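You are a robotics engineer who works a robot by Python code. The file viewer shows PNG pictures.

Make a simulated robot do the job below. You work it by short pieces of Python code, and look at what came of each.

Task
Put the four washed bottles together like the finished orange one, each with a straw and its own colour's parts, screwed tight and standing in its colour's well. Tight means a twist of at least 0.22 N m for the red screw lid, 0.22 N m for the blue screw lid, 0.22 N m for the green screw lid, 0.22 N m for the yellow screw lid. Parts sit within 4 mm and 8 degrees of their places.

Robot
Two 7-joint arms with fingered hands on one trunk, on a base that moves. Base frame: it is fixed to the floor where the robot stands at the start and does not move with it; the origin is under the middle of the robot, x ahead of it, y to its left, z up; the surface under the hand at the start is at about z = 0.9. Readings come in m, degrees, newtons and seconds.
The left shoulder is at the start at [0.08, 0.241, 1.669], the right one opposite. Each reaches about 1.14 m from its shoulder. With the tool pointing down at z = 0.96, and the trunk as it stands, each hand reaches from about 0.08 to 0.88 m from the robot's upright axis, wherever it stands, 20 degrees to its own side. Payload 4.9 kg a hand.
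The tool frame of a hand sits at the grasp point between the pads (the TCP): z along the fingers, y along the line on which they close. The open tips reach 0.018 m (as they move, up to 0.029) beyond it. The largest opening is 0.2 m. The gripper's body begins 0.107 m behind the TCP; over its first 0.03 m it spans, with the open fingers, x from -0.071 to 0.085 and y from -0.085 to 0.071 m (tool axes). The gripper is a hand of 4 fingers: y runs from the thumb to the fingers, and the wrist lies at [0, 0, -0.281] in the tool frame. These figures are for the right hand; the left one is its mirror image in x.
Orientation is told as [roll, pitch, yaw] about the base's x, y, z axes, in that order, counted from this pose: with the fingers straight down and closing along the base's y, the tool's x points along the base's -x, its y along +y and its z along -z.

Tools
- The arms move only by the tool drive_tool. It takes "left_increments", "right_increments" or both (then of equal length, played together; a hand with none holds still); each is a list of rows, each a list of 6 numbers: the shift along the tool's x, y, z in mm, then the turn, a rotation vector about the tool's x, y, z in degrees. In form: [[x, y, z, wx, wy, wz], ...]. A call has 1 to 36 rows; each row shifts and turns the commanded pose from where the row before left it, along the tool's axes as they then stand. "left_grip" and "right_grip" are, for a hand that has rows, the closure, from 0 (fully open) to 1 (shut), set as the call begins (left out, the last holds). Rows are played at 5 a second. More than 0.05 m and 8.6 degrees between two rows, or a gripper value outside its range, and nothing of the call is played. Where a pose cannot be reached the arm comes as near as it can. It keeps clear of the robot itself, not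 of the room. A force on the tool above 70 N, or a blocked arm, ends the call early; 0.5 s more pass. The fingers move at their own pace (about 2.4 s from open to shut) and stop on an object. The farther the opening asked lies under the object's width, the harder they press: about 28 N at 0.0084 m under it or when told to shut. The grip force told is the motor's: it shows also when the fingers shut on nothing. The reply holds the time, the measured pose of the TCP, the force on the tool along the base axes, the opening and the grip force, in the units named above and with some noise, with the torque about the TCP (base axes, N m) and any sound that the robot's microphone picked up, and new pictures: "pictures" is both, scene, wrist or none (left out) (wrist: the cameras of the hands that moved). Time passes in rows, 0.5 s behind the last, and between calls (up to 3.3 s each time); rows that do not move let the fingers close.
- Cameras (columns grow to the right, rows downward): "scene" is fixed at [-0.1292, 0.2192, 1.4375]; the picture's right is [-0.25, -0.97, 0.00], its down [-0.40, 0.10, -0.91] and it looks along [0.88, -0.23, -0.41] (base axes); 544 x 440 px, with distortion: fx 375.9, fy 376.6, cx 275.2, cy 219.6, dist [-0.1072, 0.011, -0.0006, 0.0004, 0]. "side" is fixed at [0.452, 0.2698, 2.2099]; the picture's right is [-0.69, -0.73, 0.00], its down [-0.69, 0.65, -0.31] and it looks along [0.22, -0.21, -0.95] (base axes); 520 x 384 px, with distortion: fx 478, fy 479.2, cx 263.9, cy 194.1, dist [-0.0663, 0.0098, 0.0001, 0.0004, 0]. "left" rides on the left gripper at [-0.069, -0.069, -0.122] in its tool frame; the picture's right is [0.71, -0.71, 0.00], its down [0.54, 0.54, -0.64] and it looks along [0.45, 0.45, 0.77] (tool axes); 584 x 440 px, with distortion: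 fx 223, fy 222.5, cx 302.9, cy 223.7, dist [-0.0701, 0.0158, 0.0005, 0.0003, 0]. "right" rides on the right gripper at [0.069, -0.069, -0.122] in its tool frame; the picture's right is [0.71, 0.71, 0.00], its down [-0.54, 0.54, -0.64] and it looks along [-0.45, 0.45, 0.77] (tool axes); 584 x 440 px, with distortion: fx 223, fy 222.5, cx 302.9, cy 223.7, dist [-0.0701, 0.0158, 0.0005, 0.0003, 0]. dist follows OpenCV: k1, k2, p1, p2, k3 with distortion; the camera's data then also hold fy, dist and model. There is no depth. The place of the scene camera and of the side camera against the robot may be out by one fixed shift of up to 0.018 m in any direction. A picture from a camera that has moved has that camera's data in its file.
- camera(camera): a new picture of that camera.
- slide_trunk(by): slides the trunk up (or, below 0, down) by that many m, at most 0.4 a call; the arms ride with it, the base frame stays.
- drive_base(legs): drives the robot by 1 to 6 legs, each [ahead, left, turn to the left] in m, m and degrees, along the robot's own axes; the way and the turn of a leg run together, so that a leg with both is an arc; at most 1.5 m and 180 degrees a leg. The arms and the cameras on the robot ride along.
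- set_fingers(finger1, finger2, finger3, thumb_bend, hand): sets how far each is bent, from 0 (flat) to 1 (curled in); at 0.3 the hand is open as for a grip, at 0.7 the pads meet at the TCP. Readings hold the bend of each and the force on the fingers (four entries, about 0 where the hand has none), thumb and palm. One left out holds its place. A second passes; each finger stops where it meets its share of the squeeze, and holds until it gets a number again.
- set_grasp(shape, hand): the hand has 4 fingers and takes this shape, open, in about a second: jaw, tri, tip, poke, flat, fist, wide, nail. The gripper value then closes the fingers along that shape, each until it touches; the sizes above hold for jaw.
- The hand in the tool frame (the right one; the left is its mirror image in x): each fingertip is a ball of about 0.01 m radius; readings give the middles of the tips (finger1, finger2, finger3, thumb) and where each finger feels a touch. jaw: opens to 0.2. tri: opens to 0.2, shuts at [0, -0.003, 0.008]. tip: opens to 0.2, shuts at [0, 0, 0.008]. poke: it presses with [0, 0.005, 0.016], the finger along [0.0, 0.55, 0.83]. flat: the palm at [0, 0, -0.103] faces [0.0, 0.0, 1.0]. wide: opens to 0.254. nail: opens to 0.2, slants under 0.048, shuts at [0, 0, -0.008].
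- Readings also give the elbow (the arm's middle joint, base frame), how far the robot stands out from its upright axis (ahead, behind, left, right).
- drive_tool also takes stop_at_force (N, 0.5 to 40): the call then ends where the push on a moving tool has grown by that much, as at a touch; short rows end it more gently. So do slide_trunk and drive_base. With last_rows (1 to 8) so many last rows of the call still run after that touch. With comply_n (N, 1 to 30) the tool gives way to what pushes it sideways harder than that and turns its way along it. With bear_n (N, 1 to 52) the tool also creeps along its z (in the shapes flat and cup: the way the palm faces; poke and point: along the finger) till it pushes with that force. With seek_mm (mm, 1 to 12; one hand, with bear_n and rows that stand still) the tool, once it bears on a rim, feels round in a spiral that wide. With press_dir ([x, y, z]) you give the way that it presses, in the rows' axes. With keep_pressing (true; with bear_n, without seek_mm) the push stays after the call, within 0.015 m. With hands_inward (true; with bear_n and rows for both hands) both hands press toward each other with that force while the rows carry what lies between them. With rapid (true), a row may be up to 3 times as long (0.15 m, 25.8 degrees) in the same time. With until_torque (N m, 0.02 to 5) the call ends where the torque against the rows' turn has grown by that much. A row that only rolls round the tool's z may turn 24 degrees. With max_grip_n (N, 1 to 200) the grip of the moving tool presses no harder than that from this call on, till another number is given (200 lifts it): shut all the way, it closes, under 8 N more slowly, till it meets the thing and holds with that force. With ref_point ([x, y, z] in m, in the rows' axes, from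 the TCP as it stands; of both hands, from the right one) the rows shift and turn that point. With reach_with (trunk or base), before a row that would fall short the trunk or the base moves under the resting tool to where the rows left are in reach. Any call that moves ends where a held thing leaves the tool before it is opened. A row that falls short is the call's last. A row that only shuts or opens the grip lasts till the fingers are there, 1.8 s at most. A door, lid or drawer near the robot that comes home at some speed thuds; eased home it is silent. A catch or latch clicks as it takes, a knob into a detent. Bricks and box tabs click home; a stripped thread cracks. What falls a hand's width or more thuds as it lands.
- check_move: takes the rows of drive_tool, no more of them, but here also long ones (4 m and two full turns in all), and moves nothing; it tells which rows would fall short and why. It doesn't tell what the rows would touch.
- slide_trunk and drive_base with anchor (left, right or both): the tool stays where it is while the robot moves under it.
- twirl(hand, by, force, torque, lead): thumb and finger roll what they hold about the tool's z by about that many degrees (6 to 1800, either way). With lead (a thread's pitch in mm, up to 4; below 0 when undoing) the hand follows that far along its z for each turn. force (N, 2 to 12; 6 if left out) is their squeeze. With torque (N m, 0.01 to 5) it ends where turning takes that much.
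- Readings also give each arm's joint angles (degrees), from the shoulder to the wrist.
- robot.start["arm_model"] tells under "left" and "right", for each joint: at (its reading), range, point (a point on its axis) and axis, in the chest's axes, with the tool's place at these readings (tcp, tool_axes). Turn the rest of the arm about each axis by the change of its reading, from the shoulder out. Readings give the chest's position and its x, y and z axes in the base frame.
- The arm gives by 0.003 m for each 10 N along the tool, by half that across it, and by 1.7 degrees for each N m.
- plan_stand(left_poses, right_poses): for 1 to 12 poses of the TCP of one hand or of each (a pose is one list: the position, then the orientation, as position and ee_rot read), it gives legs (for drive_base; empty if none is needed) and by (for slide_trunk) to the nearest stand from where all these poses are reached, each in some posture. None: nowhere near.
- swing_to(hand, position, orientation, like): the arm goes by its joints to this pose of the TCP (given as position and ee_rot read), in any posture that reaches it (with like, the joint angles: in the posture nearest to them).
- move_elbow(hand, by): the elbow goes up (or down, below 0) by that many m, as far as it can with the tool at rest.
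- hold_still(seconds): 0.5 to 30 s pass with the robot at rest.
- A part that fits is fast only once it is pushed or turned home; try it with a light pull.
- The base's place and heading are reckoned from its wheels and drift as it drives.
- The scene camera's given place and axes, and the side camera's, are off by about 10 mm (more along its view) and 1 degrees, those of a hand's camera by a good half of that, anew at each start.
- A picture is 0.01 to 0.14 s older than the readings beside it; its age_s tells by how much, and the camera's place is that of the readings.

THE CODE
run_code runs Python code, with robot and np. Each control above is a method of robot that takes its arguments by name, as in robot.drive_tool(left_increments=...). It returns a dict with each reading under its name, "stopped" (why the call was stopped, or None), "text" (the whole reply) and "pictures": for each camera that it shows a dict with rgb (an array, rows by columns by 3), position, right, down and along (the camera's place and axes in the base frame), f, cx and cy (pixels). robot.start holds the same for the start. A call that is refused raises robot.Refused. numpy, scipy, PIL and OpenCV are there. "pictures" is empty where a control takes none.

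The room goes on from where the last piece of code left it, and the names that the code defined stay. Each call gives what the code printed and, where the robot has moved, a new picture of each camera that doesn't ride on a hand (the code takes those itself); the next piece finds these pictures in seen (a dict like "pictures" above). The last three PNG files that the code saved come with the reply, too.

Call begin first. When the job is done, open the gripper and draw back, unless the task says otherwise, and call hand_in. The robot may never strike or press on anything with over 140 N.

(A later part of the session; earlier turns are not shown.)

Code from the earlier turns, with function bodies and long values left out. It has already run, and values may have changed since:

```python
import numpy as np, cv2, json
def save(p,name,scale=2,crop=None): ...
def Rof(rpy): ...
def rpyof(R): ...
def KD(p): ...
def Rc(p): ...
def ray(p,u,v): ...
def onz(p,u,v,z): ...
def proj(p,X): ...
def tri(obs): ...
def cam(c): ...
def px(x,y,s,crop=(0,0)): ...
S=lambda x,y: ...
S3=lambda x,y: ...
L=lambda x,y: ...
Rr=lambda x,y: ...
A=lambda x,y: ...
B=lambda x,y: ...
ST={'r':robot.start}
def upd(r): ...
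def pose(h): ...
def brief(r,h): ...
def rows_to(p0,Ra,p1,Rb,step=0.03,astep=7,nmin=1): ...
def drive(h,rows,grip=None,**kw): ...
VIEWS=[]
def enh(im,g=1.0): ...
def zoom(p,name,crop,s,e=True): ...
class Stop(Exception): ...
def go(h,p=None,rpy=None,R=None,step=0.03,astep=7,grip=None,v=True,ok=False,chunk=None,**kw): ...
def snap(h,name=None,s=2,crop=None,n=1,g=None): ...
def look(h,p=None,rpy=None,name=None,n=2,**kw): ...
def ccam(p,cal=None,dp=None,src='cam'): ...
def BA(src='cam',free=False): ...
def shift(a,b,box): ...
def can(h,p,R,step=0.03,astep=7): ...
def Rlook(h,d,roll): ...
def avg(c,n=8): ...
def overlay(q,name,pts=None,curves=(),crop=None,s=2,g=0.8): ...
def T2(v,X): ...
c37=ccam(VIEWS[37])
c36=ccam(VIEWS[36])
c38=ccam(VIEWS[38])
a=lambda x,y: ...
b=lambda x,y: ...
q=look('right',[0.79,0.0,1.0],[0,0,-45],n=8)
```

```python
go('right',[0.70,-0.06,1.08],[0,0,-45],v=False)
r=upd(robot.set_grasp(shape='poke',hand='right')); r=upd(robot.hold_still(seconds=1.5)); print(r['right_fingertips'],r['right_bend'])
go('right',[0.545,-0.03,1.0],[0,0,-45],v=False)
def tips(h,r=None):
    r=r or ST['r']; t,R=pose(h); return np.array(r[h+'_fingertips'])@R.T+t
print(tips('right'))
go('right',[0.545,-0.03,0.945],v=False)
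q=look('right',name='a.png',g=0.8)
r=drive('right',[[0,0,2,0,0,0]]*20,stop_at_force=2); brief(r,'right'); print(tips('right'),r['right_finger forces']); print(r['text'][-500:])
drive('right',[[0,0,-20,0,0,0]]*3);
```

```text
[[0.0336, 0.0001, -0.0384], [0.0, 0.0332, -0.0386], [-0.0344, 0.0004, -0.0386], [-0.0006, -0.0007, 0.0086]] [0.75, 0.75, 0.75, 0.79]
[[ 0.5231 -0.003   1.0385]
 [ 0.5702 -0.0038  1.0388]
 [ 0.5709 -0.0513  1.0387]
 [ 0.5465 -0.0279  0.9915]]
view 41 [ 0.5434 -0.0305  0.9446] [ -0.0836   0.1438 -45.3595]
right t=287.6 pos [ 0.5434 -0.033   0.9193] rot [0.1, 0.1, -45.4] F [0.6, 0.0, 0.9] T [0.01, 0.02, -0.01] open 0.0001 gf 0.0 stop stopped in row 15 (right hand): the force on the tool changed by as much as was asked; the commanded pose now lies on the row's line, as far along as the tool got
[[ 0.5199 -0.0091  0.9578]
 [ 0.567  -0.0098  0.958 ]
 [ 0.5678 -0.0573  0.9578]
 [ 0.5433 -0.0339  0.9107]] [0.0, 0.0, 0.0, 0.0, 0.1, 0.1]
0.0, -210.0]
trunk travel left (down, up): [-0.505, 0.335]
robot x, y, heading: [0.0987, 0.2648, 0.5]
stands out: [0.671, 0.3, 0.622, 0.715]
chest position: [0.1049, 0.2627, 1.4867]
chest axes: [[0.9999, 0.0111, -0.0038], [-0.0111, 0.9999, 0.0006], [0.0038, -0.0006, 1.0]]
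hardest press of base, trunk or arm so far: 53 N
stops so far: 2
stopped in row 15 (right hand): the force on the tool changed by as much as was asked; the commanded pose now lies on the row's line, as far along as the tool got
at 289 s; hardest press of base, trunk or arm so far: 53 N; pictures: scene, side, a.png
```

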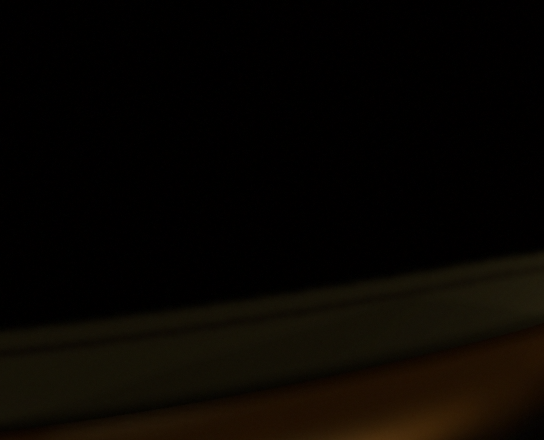

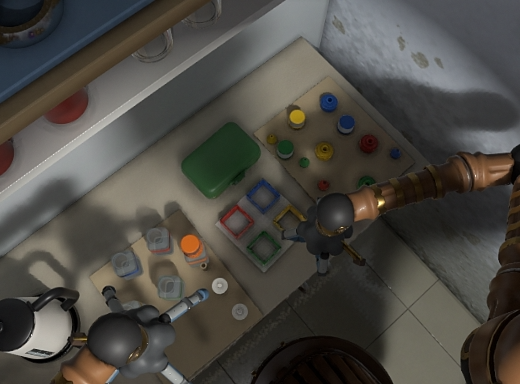

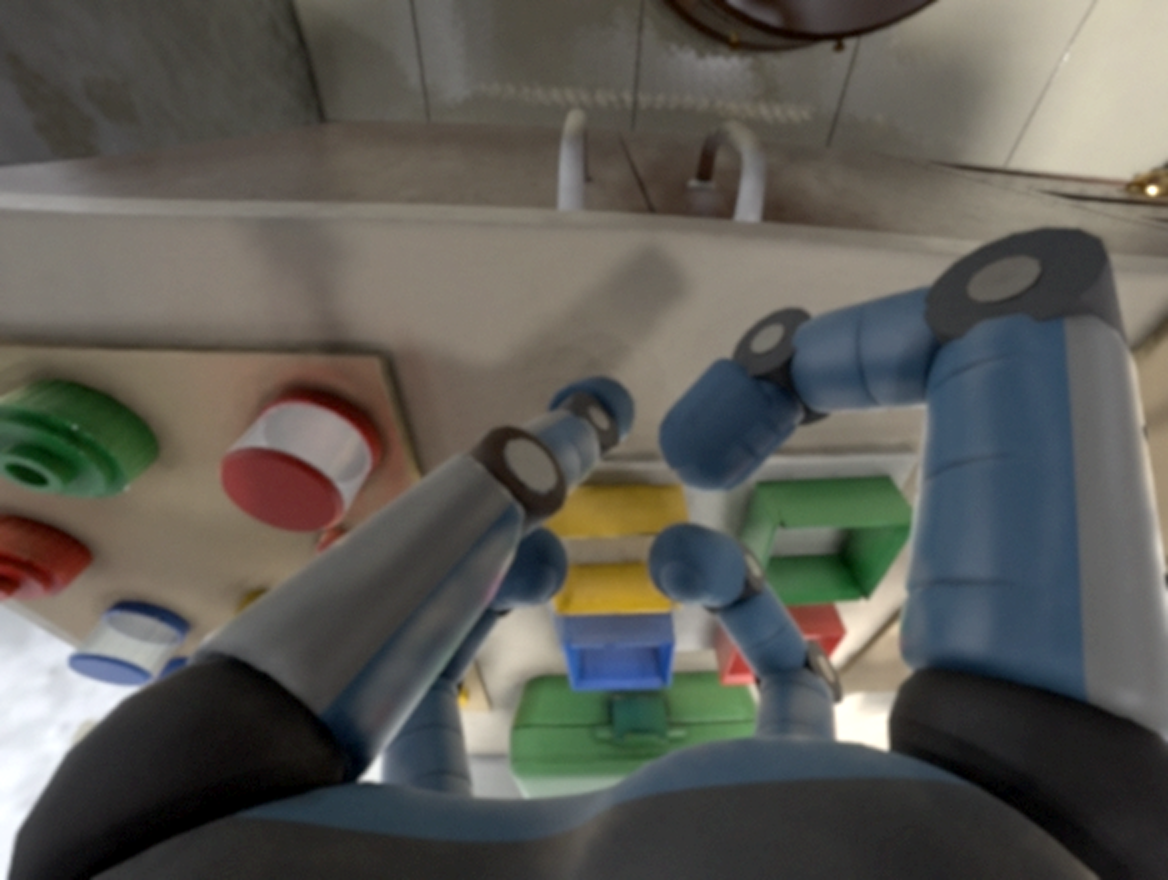

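```python
def circ(c,r,n=48,R=np.eye(3)):
    a=np.linspace(0,2*np.pi,n,endpoint=False); return np.array(c)+np.c_[r*np.cos(a),r*np.sin(a),0*a]@R.T
def ball(q,c,r=0.01):
    cq=ccam(q); d=np.array(c)-cq['position']; L=np.linalg.norm(d); d/=L
    u=np.cross(d,[0.3,0.2,1]);u/=np.linalg.norm(u);v=np.cross(d,u)
    return circ(np.array(c)-d*r*r/L,r*np.sqrt(1-(r/L)**2),24,np.array([u,v,d]).T)
def tipballs(q,ft=None):
    ft=ST['r'][q['h']+'_fingertips'] if ft is None else ft
    return [ball(q,q['tcp']+q['R']@np.array(t)) for t in ft]
overlay(VIEWS[41],'a.png',curves=tipballs(VIEWS[41]),crop=(220,150,420,330),s=5)
c39=ccam(VIEWS[39]);c40=ccam(VIEWS[40])
print('tab R',tri([(c39,*px(656,299,2)),(c40,*px(407,408,5,(200,130)))]),'tab L',tri([(c39,*px(654,343,2)),(c40,*px(538,408,5,(200,130)))]))
go('right',[0.60,-0.03,1.03],[0,0,0],v=False)
go('right',[0.815,-0.005,1.02],[0,0,45],v=False)
q=look('right',[0.817,-0.005,0.99],n=4); overlay(q,'b.png',dict(a=[.816,.0068,.954],b=[.816,-.0166,.955]),tipballs(q),crop=(190,100,410,300),s=5)
```

```text
tab R (array([ 0.818 , -0.0189,  0.9581]), [0.0002, 0.0002]) tab L (array([0.8178, 0.0037, 0.9577]), [0.0009, 0.0009])
view 42 [ 0.8158 -0.006   0.9903] [-0.0805 -0.1765 44.7527]
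at 297 s; hardest press of base, trunk or arm so far: 53 N; pictures: scene, side, a.png, b.png
```

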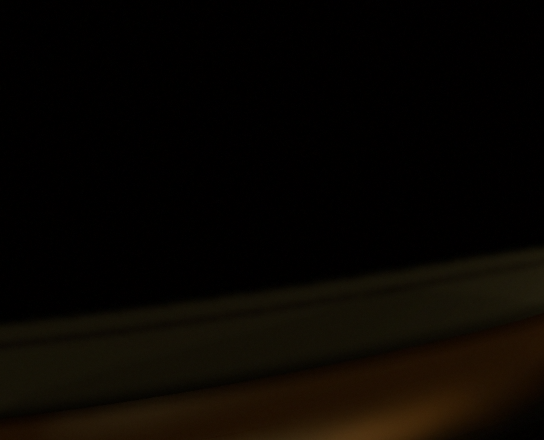

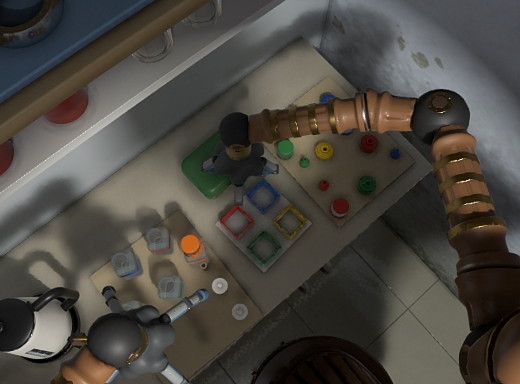

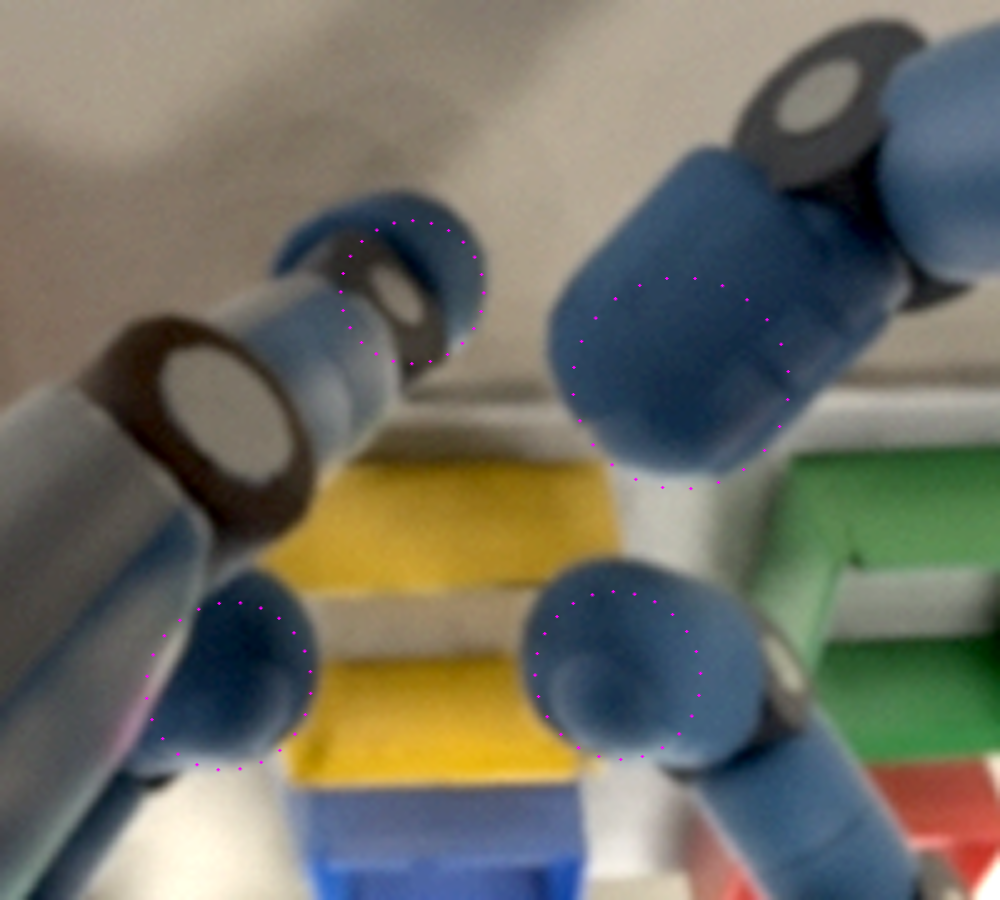

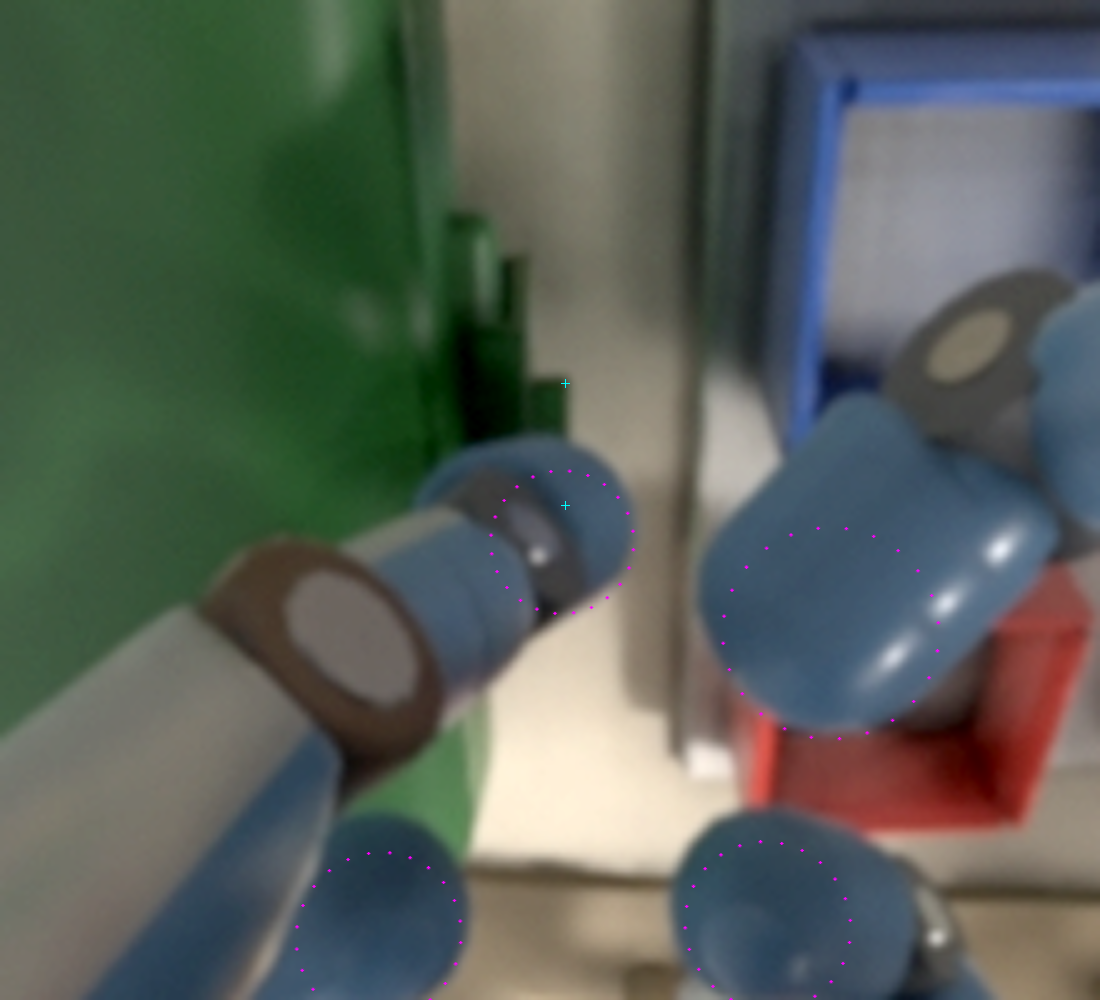

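```python
go('right',[0.815,-0.005,1.01],v=False)
go('right',[0.817,-0.005,1.01],[0,0,-45],v=False)
go('right',[0.8175,-0.006,0.985],v=False)
q=look('right',n=3); zoom(q,'a.png',(200,120,400,290),5); print(tips('right')[3])
r=drive('right',[[0,0,1,0,0,0]]*20,stop_at_force=2); brief(r,'right'); print(tips('right')[3],r['right_finger forces'])
q=look('right',n=3); zoom(q,'b.png',(200,120,400,290),5); r=ST['r'];print(r['right_mean force'],tips('right')[3])
```

```text
view 43 [ 0.8163 -0.0052  0.9849] [  0.0608   0.3899 -44.5187]
[ 0.8167 -0.0076  0.9759]
right t=305.5 pos [ 0.8163 -0.0053  0.9795] rot [0.1, 0.4, -44.5] F [0.0, -1.0, -0.3] T [0.02, -0.01, 0.0] open 0.0001 gf 0.1 stop stopped in row 9 (right hand): the force on the tool changed by as much as was asked; the commanded pose now lies on the row's line, as far along as the tool got
[ 0.8162 -0.0062  0.9709] [0.1, 0.1, 0.0, 0.0, 0.3, 0.0]
view 44 [ 0.8177 -0.0051  0.9799] [  0.0406   0.3749 -44.4844]
[0.07, 0.03, 0.37] [ 0.8162 -0.0062  0.9709]
at 306 s; hardest press of base, trunk or arm so far: 53 N; pictures: scene, side, a.png, b.png
```

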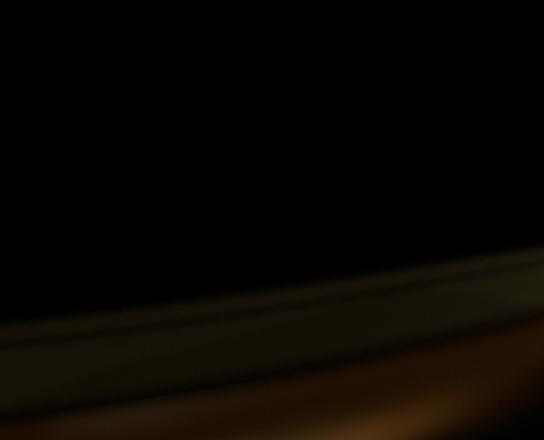

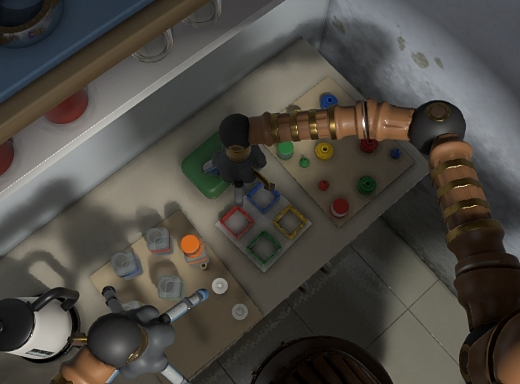

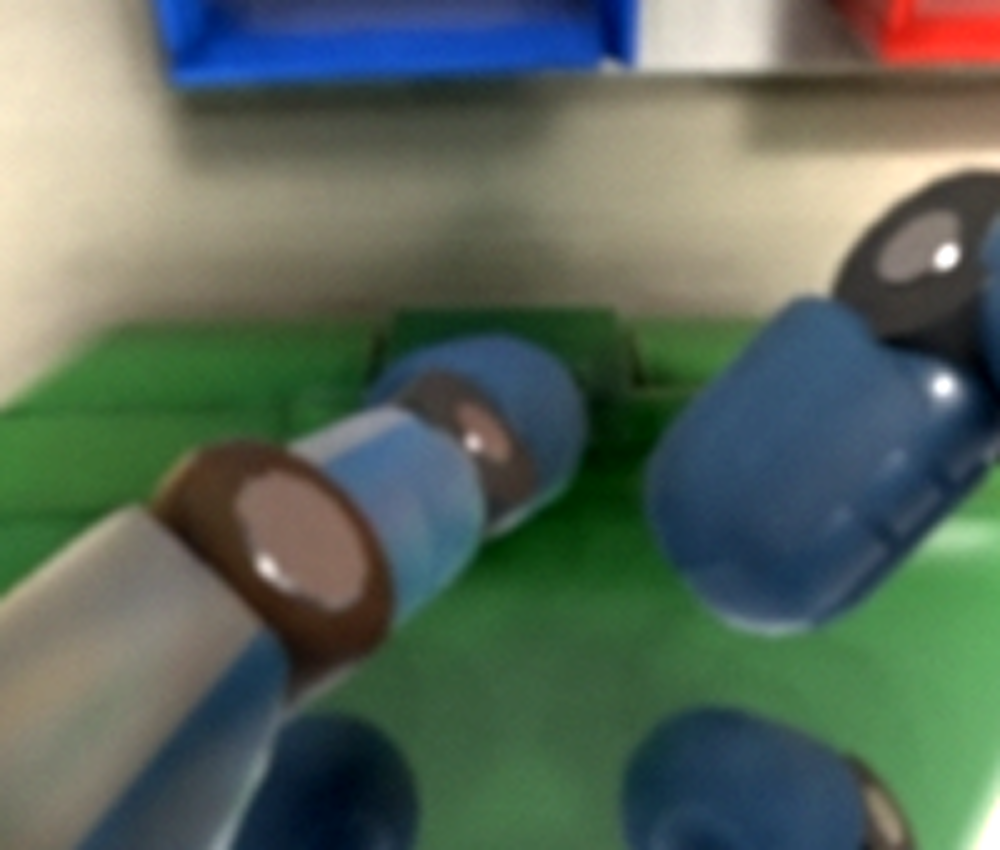

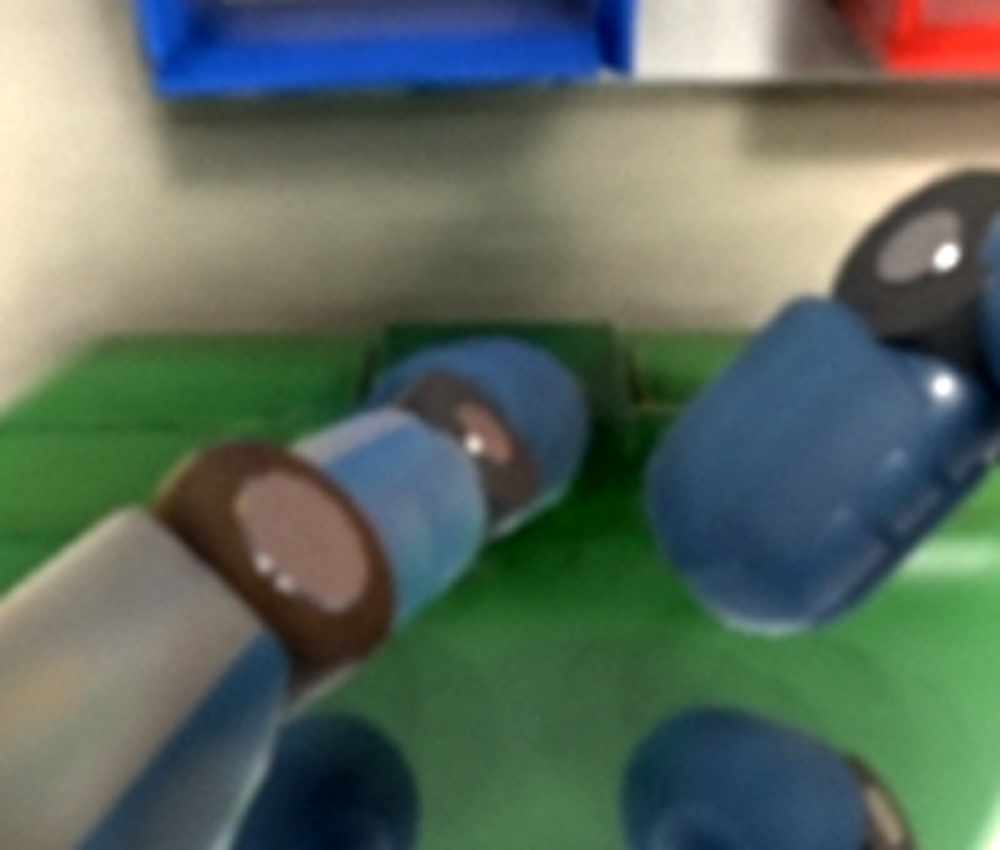

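```python
for i in range(4):
    r=drive('right',[[0,0,1,0,0,0]]+[[0]*6]*3); print(tips('right')[3],r['right_mean force'],r['right_finger forces'],[l for l in r['text'].split('\n') if 'sound' in l or 'touch' in l or 'heard' in l])
    if r['right_mean force'][2]>3.5: break
q=look('right',n=3); zoom(q,'b.png',(200,120,400,290),5); print(r['text'])
```

```text
[ 0.8158 -0.0062  0.9706] [-0.47, -0.27, 2.3] [0.1, 0.0, 0.0, 0.1, 2.8, 0.0] ['right_touch: [-, -, -, [-0.003, -0.0014, 0.019]]']
[ 0.8171 -0.0038  0.9715] [-1.31, -0.49, 5.14] [0.0, 0.1, 0.0, 0.1, 5.4, 0.0] ['right_touch: [-, -, -, [-0.0044, -0.0007, 0.0186]]']
view 45 [ 0.8175 -0.0049  0.9795] [  0.0241   0.3503 -44.495 ]
clock: 308.4
left_position: [0.6183, 0.4215, 1.1787]
left_ee_rot: [0.1, 0.1, 90.1]
left_ft_force: [0.2, 0.3, -0.7]
left_mean force: [0.11, -0.15, -0.15]
left_wrist_torque: [0.05, 0.02, 0.0]
left_opening: 0.2537
left_grip_force: 0.0
left_shape: wide
left_bend: [0.11, 0.11, 0.11, 0.0]
left_finger forces: [0.0, 0.0, 0.1, 0.0, 0.1, 0.0]
left_fingertips: [[-0.1377, -0.0004, -0.0092], [-0.0001, 0.1381, -0.0094], [0.1386, 0.0, -0.0087], [0.0001, -0.1371, -0.0122]]
left_joint angles: [47.6, 99.4, -99.3, 128.9, -88.3, 76.8, 79.7]
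left_elbow: [0.5011, 0.8083, 1.5506]
right_position: [0.8159, -0.0053, 0.9792]
right_ee_rot: [0.1, 0.4, -44.5]
right_ft_force: [-0.9, -1.2, 5.4]
right_mean force: [-1.31, -0.49, 5.14]
right_wrist_torque: [0.0, 0.02, 0.01]
right_opening: 0.0001
right_grip_force: 0.1
right_shape: poke
right_bend: [0.75, 0.75, 0.75, 0.8]
right_finger forces: [0.0, 0.1, 0.0, 0.1, 5.4, 0.0]
right_fingertips: [[0.0336, 0.0001, -0.0384], [0.0, 0.0332, -0.0386], [-0.0344, 0.0004, -0.0386], [0.0001, 0.0019, 0.0077]]
right_touch: [-, -, -, [-0.0044, -0.0007, 0.0186]]
right_joint angles: [47.4, 77.0, -105.0, 89.3, 77.0, -75.1, 0.4]
right_elbow: [0.5076, -0.2621, 1.3752]
right joints allow a turn about the tool's z of: [210.0, -170.0]
trunk travel left (down, up): [-0.505, 0.335]
robot x, y, heading: [0.0987, 0.2648, 0.5]
stands out: [0.8, 0.3, 0.623, 0.612]
chest position: [0.106, 0.2646, 1.4872]
chest axes: [[0.9999, 0.011, -0.0043], [-0.011, 0.9999, 0.0001], [0.0043, -0.0001, 1.0]]
hardest press of base, trunk or arm so far: 53 N
stops so far: 2
at 309 s; hardest press of base, trunk or arm so far: 53 N; pictures: scene, side, b.png
```

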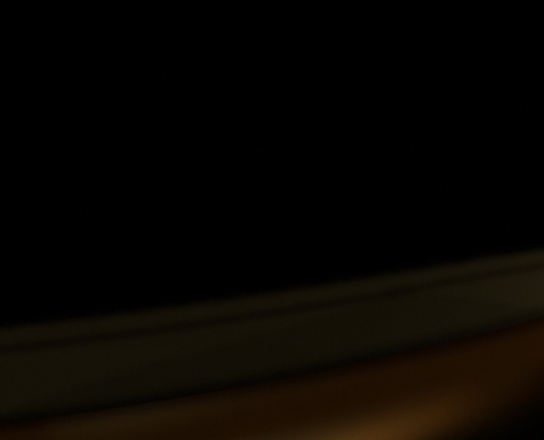

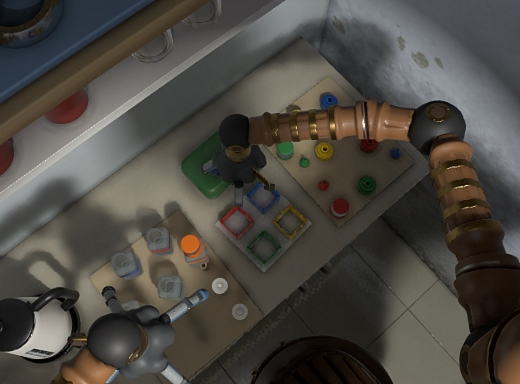

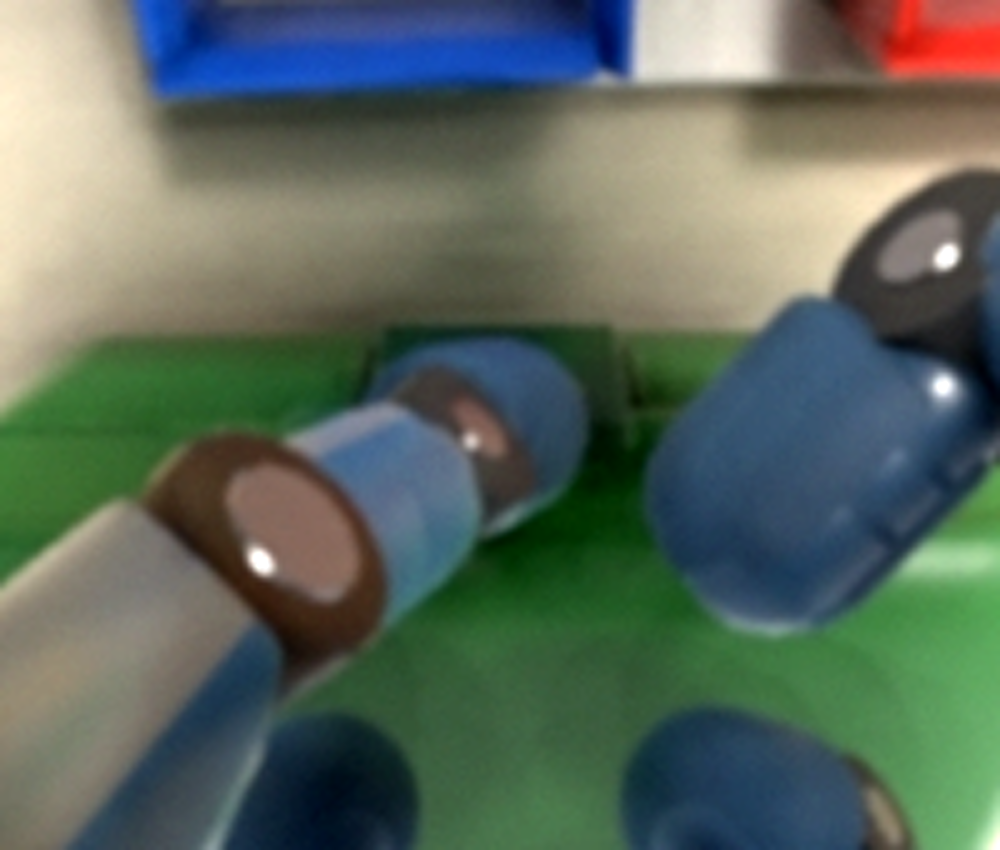

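```python
def rel(h,d,n=1,still=3,rot=(0,0,0),**kw):
    t,R=pose(h); dd=list(map(float,R.T@np.array(d,float)/n))
    return drive(h,[dd+[a/n for a in rot]]*n+[[0]*6]*still,**kw)
def extra(r): return [l for l in r['text'].split('\n') if any(w in l for w in('sound','heard','touch','click','thud','left the','slid','slip'))]
for i in range(6):
    r=rel('right',[-1.5,0,-0.2]); print(tips('right')[3],r['right_mean force'],r['right_finger forces'][4],extra(r))
q=look('right',n=3); zoom(q,'b.png',(200,120,400,290),5)
```

```text
[ 0.8151 -0.0044  0.9722] [0.43, -1.19, 4.95] 5.5 ['right_touch: [-, -, -, [-0.0065, -0.0004, 0.019]]']
[ 0.8097 -0.0093  0.9639] [-1.09, 0.95, 2.85] 0.4 ['right_touch: [-, -, -, [-0.0059, -0.0066, 0.022]]']
[ 0.8109 -0.0057  0.9686] [0.01, -0.04, 0.05] 0.1 []
[ 0.8103 -0.0052  0.9684] [0.06, -0.23, -0.15] 0.0 []
[ 0.8076 -0.0059  0.9677] [-0.13, -0.03, 0.06] 0.0 []
[ 0.8072 -0.0053  0.9668] [-0.02, 0.0, -0.16] 0.0 []
view 46 [ 0.8086 -0.0059  0.9754] [  0.0829   0.2997 -44.509 ]
at 317 s; hardest press of base, trunk or arm so far: 53 N; pictures: scene, side, b.png
```

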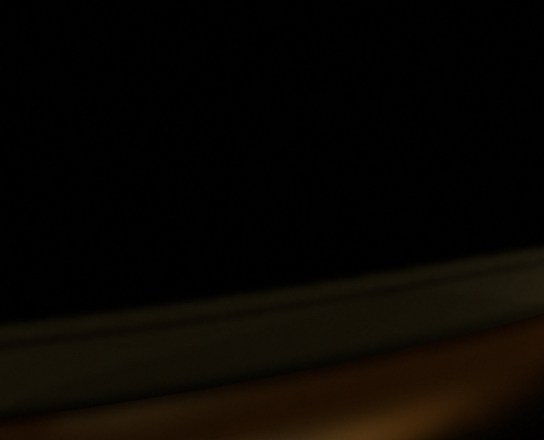

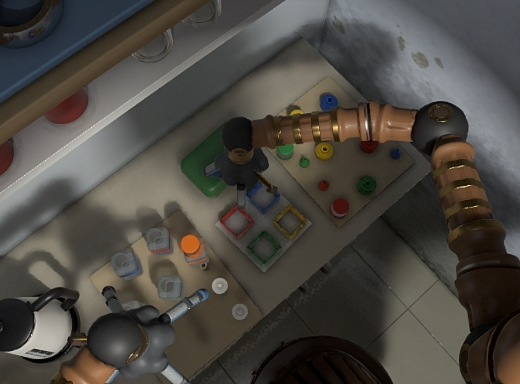

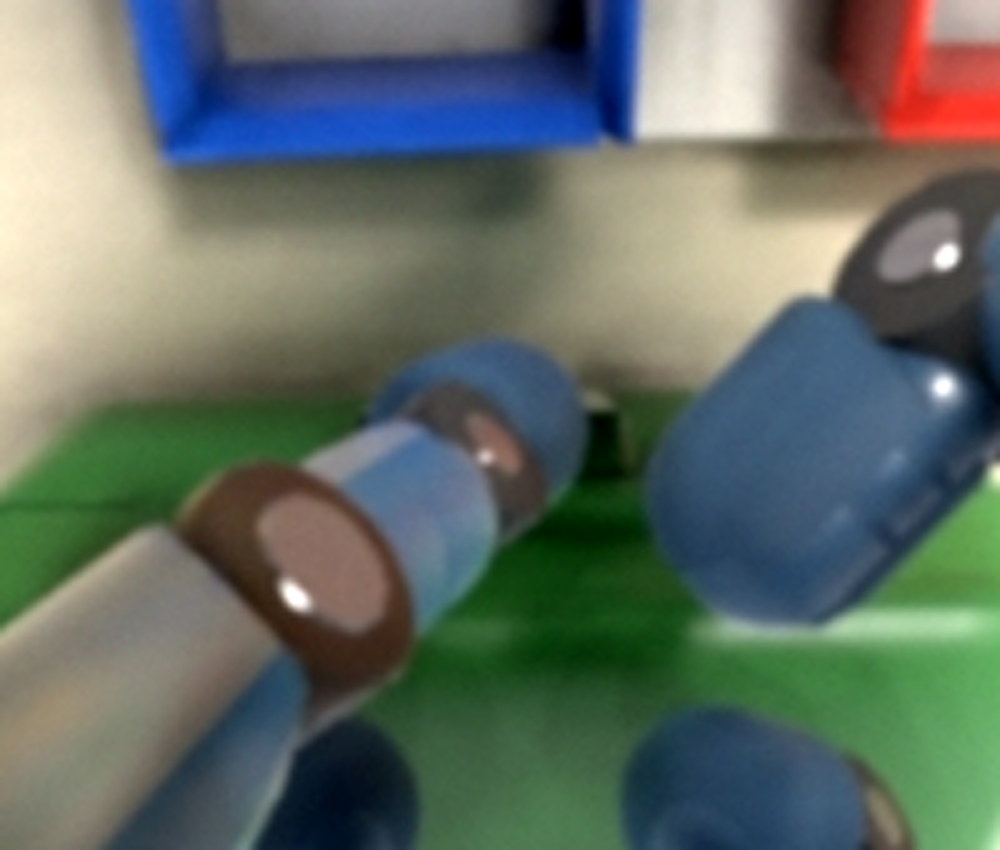

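```python
go('right',[0.78,-0.005,1.01],v=False)
q=look('right',[0.765,0.015,1.0],n=4); zoom(q,'a.png',(200,140,400,310),5)
q=look('right',[0.80,0.025,1.01],[0,0,45],n=4); zoom(q,'b.png',(200,60,400,260),5)
```

```text
view 47 [0.7632 0.0151 0.9999] [ -0.001    0.3744 -44.6448]
view 48 [0.7996 0.0249 1.0087] [-0.1543  0.0208 44.7979]
at 324 s; hardest press of base, trunk or arm so far: 53 N; pictures: scene, side, a.png, b.png
```

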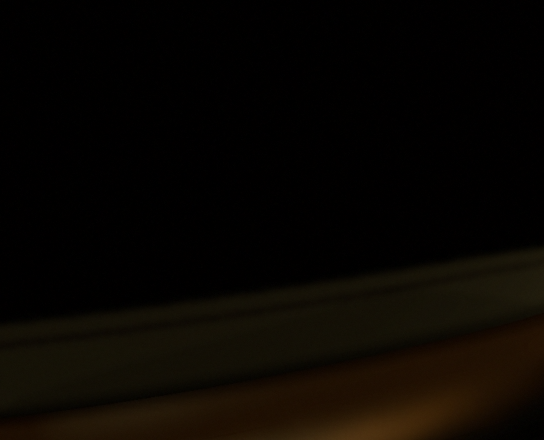

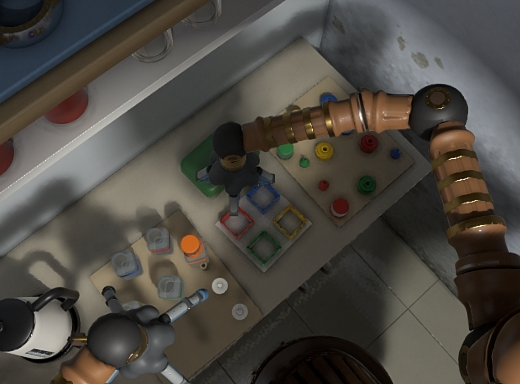

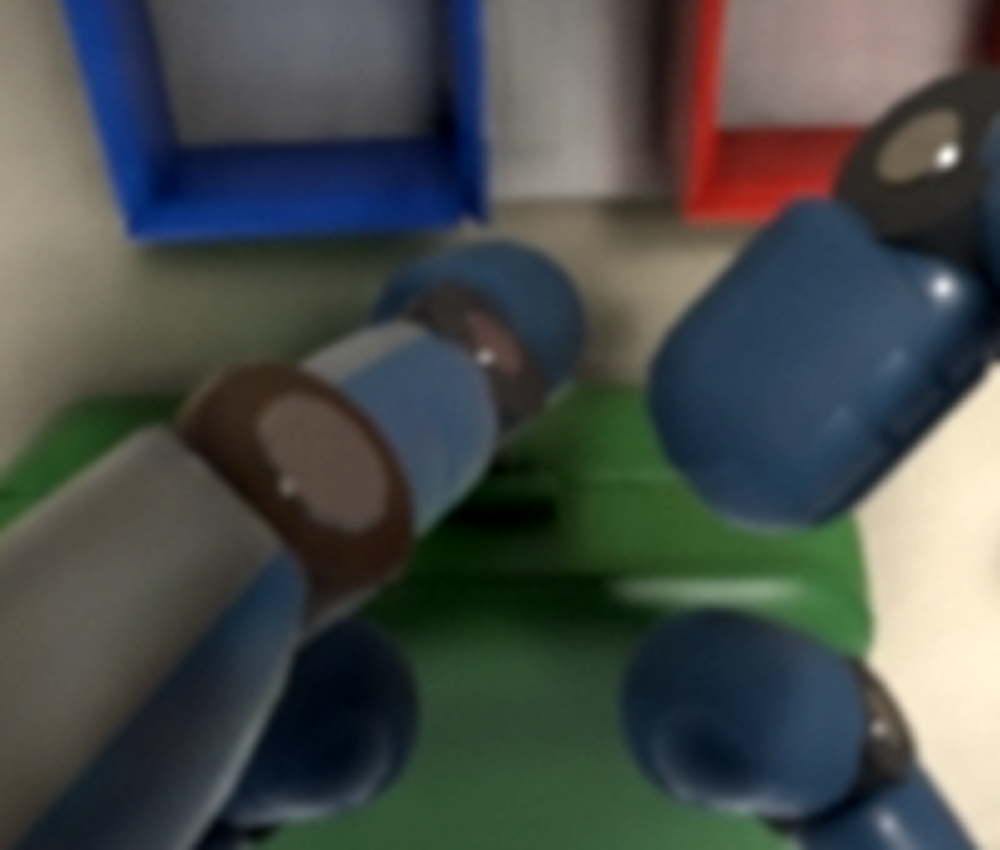

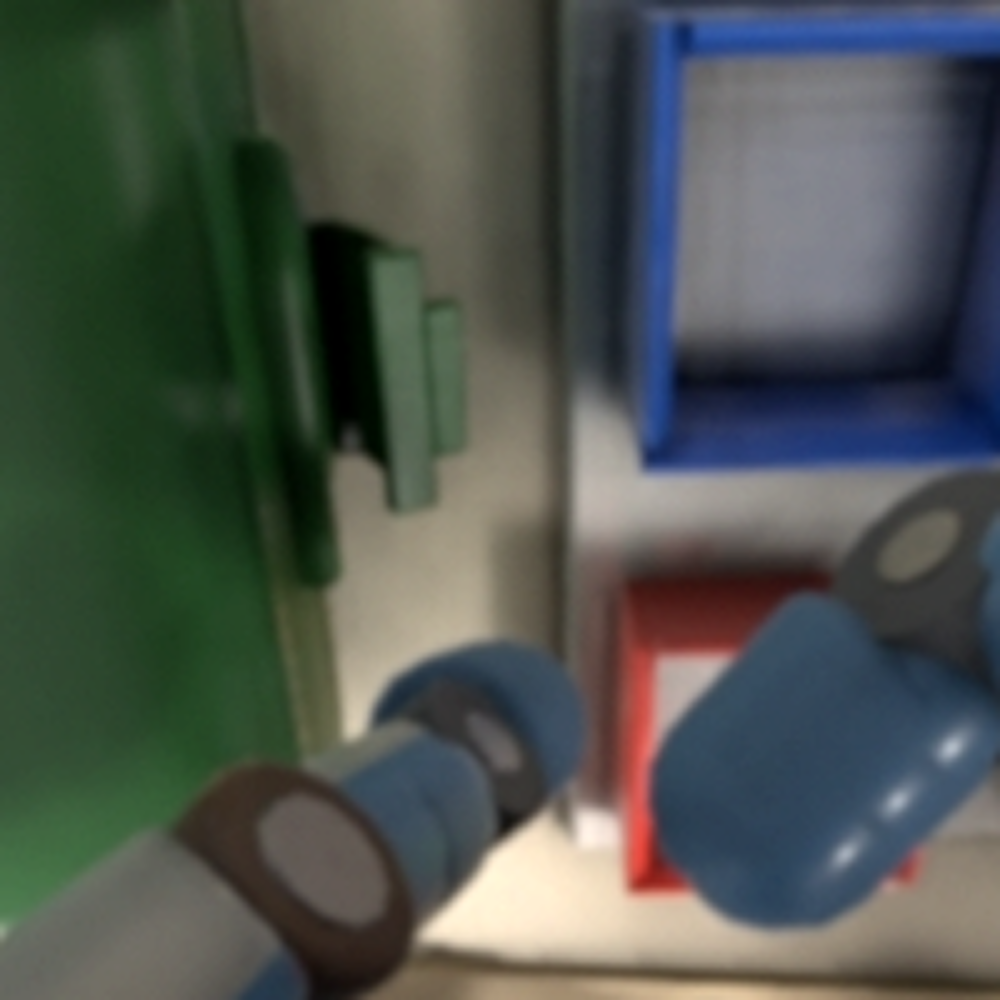

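```python
for z in (0.947,0.965,0.975):
    print(z,'v36 left',onz(c36,*px(670,171,2),z),onz(c36,*px(670,186,2),z),'right',onz(c36,*px(660,526,2),z),'front',onz(c36,*px(530,270,2),z),onz(c36,*px(547,480,2),z),'back',onz(c36,*px(828,280,2),z),onz(c36,*px(768,470,2),z))
    print(z,'v39 right',onz(c39,*px(430,26,2),z),'left',onz(c39,*px(500,494,2),z),'front',onz(c39,*px(621,150,2),z),'back',onz(c39,*px(262,205,2),z))
    print(z,'v38 hinges',onz(c38,*px(463,243,2),z),onz(c38,*px(683,120,2),z),'front',onz(c38,*px(700,418,2),z))
```

```text
0.947 v36 left [0.8956 0.1002 0.947 ] [0.8962 0.0945 0.947 ] right [ 0.9123 -0.1287  0.947 ] front [0.8333 0.0577 0.947 ] [ 0.832  -0.0811  0.947 ] back [0.9783 0.0557 0.947 ] [ 0.9795 -0.0716  0.947 ]
0.947 v39 right [ 0.8993 -0.1112  0.947 ] left [0.9079 0.1149 0.947 ] front [ 0.8342 -0.0739  0.947 ] back [ 0.9823 -0.0574  0.947 ]
0.947 v38 hinges [0.9734 0.0515 0.947 ] [ 0.9746 -0.0639  0.947 ] front [ 0.8179 -0.0205  0.947 ]
0.965 v36 left [0.8931 0.1026 0.965 ] [0.8936 0.0973 0.965 ] right [ 0.9084 -0.1071  0.965 ] front [0.836  0.0636 0.965 ] [ 0.8348 -0.0635  0.965 ] back [0.9688 0.0618 0.965 ] [ 0.9699 -0.0549  0.965 ]
0.965 v39 right [ 0.8943 -0.1096  0.965 ] left [0.9021 0.0961 0.965 ] front [ 0.835  -0.0757  0.965 ] back [ 0.9698 -0.0607  0.965 ]
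0.965 v38 hinges [0.9756 0.0447 0.965 ] [ 0.9767 -0.0617  0.965 ] front [ 0.8322 -0.0217  0.965 ]
0.975 v36 left [0.8917 0.1039 0.975 ] [0.8922 0.0989 0.975 ] right [ 0.9062 -0.0951  0.975 ] front [0.8375 0.0669 0.975 ] [ 0.8363 -0.0538  0.975 ] back [0.9635 0.0651 0.975 ] [ 0.9646 -0.0456  0.975 ]
0.975 v39 right [ 0.8915 -0.1088  0.975 ] left [0.8988 0.0857 0.975 ] front [ 0.8355 -0.0768  0.975 ] back [ 0.9628 -0.0626  0.975 ]
0.975 v38 hinges [0.9768 0.0409 0.975 ] [ 0.9778 -0.0605  0.975 ] front [ 0.8402 -0.0224  0.975 ]
at 324 s; hardest press of base, trunk or arm so far: 53 N; pictures: none, as the robot has not moved
```

```python
go('right',[0.80,-0.005,1.08],[0,0,0],v=False)
upd(robot.set_grasp(shape='wide',hand='right')); upd(robot.hold_still(seconds=1))
for i in range(2):
    r=upd(robot.set_fingers(hand='right',finger1=0.9,finger3=0.9,finger2=0.2,thumb_bend=0.2)); print(r['right_fingertips'],r['right_bend'])
r=upd(robot.hold_still(seconds=1)); print(r['right_fingertips'],r['right_bend'])
go('right',[0.866,-0.005,1.02],[0,0,0]); print(tips('right'))
q=look('right',n=2,name='a.png',g=0.8)
```

```text
[[0.0489, -0.0002, 0.0104], [-0.0002, 0.1247, -0.0002], [-0.0498, -0.0006, 0.0098], [0.0006, -0.1246, 0.0005]] [0.54, 0.2, 0.54, 0.32]
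[[0.0072, -0.0005, -0.0071], [-0.0002, 0.1247, -0.0002], [-0.0066, 0.0001, -0.0072], [-0.0003, -0.1317, -0.0025]] [0.75, 0.2, 0.75, 0.22]
[[0.0072, -0.0005, -0.0071], [-0.0002, 0.1247, -0.0002], [-0.0067, -0.0004, -0.0084], [-0.0003, -0.1317, -0.0025]] [0.75, 0.2, 0.75, 0.22]
right t=334.1 pos [ 0.8666 -0.0039  1.0192] rot [0.0, 0.0, 0.0] F [-0.7, -0.1, -0.7] T [0.0, -0.01, -0.02] open 0.1172 gf 0.0 stop None
   elbow [0.5365, -0.2418, 1.418] out [0.841, 0.3, 0.623, 0.593] q [42.5, 82.7, -104.5, 82.3, 84.3, -74.4, -47.8]
[[ 0.8594 -0.0044  1.0263]
 [ 0.8668  0.1208  1.0194]
 [ 0.8733 -0.0043  1.0276]
 [ 0.8669 -0.1356  1.0217]]
view 49 [ 0.8665 -0.0034  1.0198] [-0.0257 -0.0228  0.0015]
at 335 s; hardest press of base, trunk or arm so far: 53 N; pictures: scene, side, a.png
```

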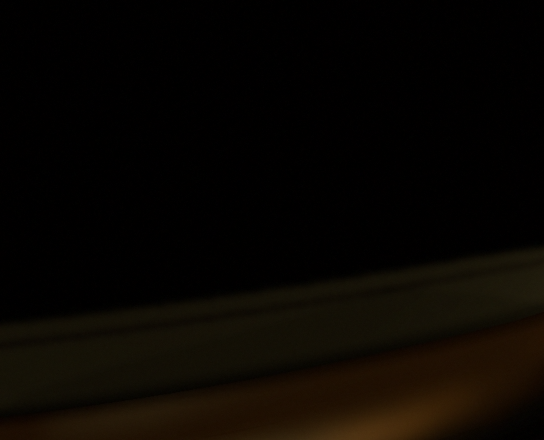

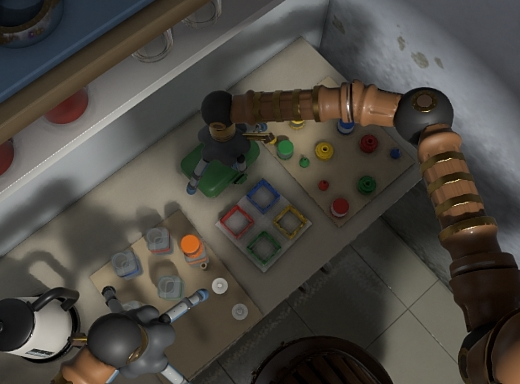

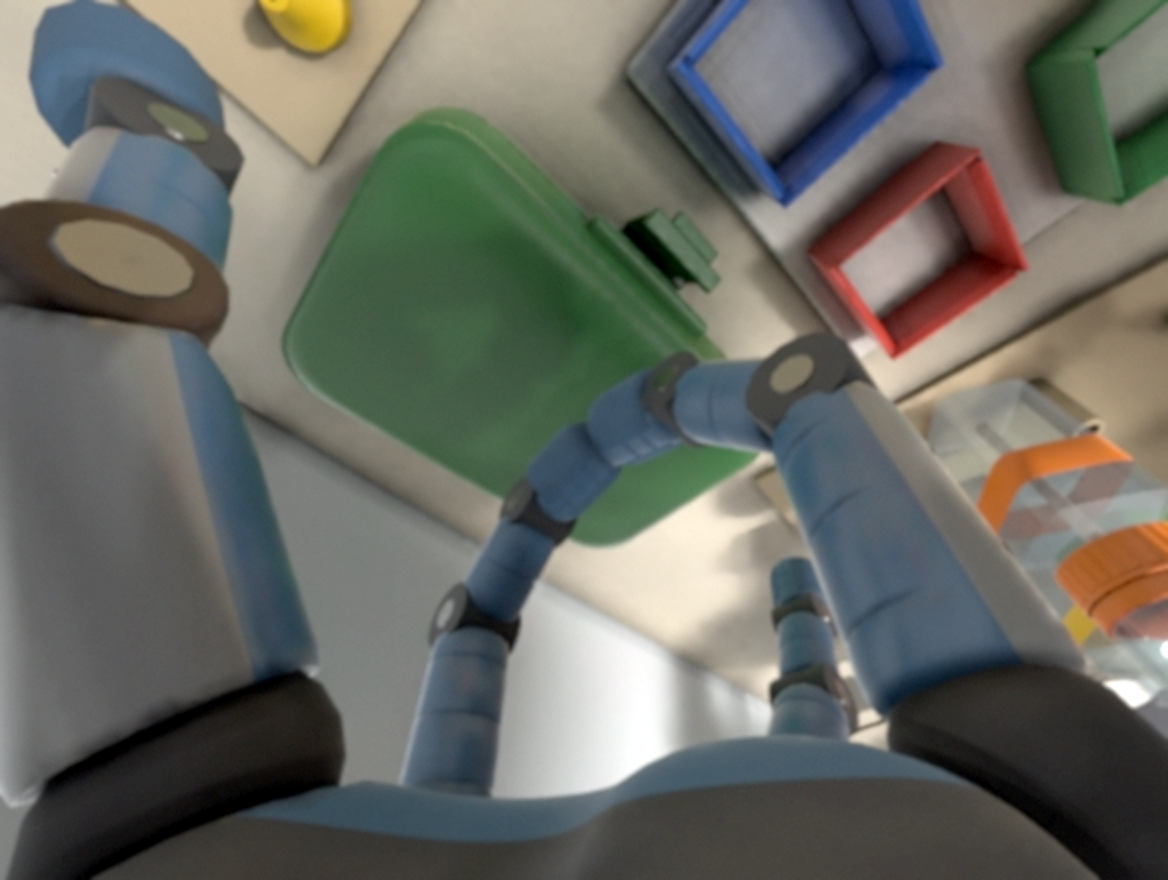

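```python
go('right',[0.84,-0.005,1.06],v=False)
upd(robot.set_grasp(shape='poke',hand='right')); r=upd(robot.hold_still(seconds=2)); print(r['right_fingertips'],r['right_bend'])
for i in range(3):
    r=upd(robot.set_fingers(hand='right',finger2=0.2,thumb_bend=0.25)); print(r['right_fingertips'],r['right_bend'])
```

```text
[[0.0346, -0.0014, -0.0387], [-0.0006, 0.0345, -0.0381], [-0.0334, -0.0004, -0.0382], [-0.0006, 0.0003, 0.0075]] [0.75, 0.75, 0.75, 0.81]
[[0.0346, -0.0014, -0.0387], [-0.0004, 0.0524, -0.0218], [-0.0334, -0.0004, -0.0382], [0.0008, -0.0597, 0.0189]] [0.75, 0.59, 0.75, 0.31]
[[0.0346, -0.0014, -0.0387], [0.0, 0.0671, -0.007], [-0.0334, -0.0004, -0.0382], [-0.0004, -0.1233, 0.0025]] [0.75, 0.49, 0.75, 0.27]
[[0.0346, -0.0014, -0.0387], [0.0, 0.0854, 0.0018], [-0.0334, -0.0004, -0.0382], [-0.0004, -0.1233, 0.0025]] [0.75, 0.4, 0.75, 0.27]
at 343 s; hardest press of base, trunk or arm so far: 53 N; pictures: scene, side
```

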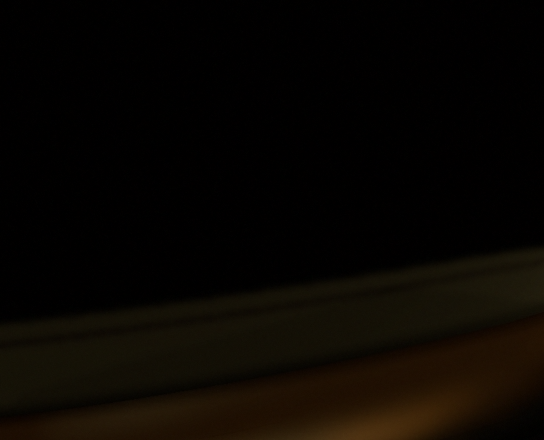

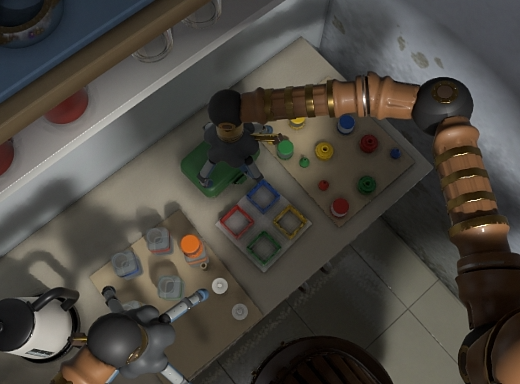

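```python
for i in range(3):
    r=upd(robot.set_fingers(hand='right',finger2=0.2,thumb_bend=0.25)); print(r['right_fingertips'],r['right_bend'])
go('right',[0.868,-0.005,1.00],[0,0,0],v=False); print(tips('right'))
r=rel('right',[0,0,-(pose('right')[0][2]-0.966)*1000],n=8,still=0,stop_at_force=3,max_grip_n=5); brief(r,'right'); print(tips('right'))
q=look('right',n=2,name='a.png',g=0.8)
```

```text
[[0.0346, -0.0014, -0.0387], [-0.0001, 0.108, 0.004], [-0.0334, -0.0004, -0.0382], [-0.0004, -0.1233, 0.0025]] [0.75, 0.31, 0.75, 0.27]
[[0.0346, -0.0014, -0.0387], [0.0004, 0.1252, 0.0003], [-0.0334, -0.0004, -0.0382], [-0.0004, -0.1233, 0.0025]] [0.75, 0.2, 0.75, 0.28]
[[0.0346, -0.0014, -0.0387], [0.0004, 0.1252, 0.0003], [-0.0334, -0.0004, -0.0382], [-0.0004, -0.1233, 0.0025]] [0.75, 0.2, 0.75, 0.27]
[[ 0.8361 -0.0065  1.0393]
 [ 0.8704  0.1201  1.0004]
 [ 0.9041 -0.0056  1.0386]
 [ 0.8708 -0.1284  0.9978]]
right t=349.5 pos [ 0.8715 -0.0061  0.9658] rot [0.1, 0.0, -0.1] F [-0.8, 0.1, -0.9] T [0.02, 0.0, -0.05] open 0.1223 gf 0.0 stop None
[[ 0.8369 -0.0075  1.0045]
 [ 0.8713  0.1191  0.9657]
 [ 0.9049 -0.0066  1.004 ]
 [ 0.8714 -0.1326  0.9647]]
view 50 [ 0.8711 -0.005   0.9653] [ 0.0363  0.0373 -0.0245]
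at 351 s; hardest press of base, trunk or arm so far: 53 N; pictures: scene, side, a.png
```

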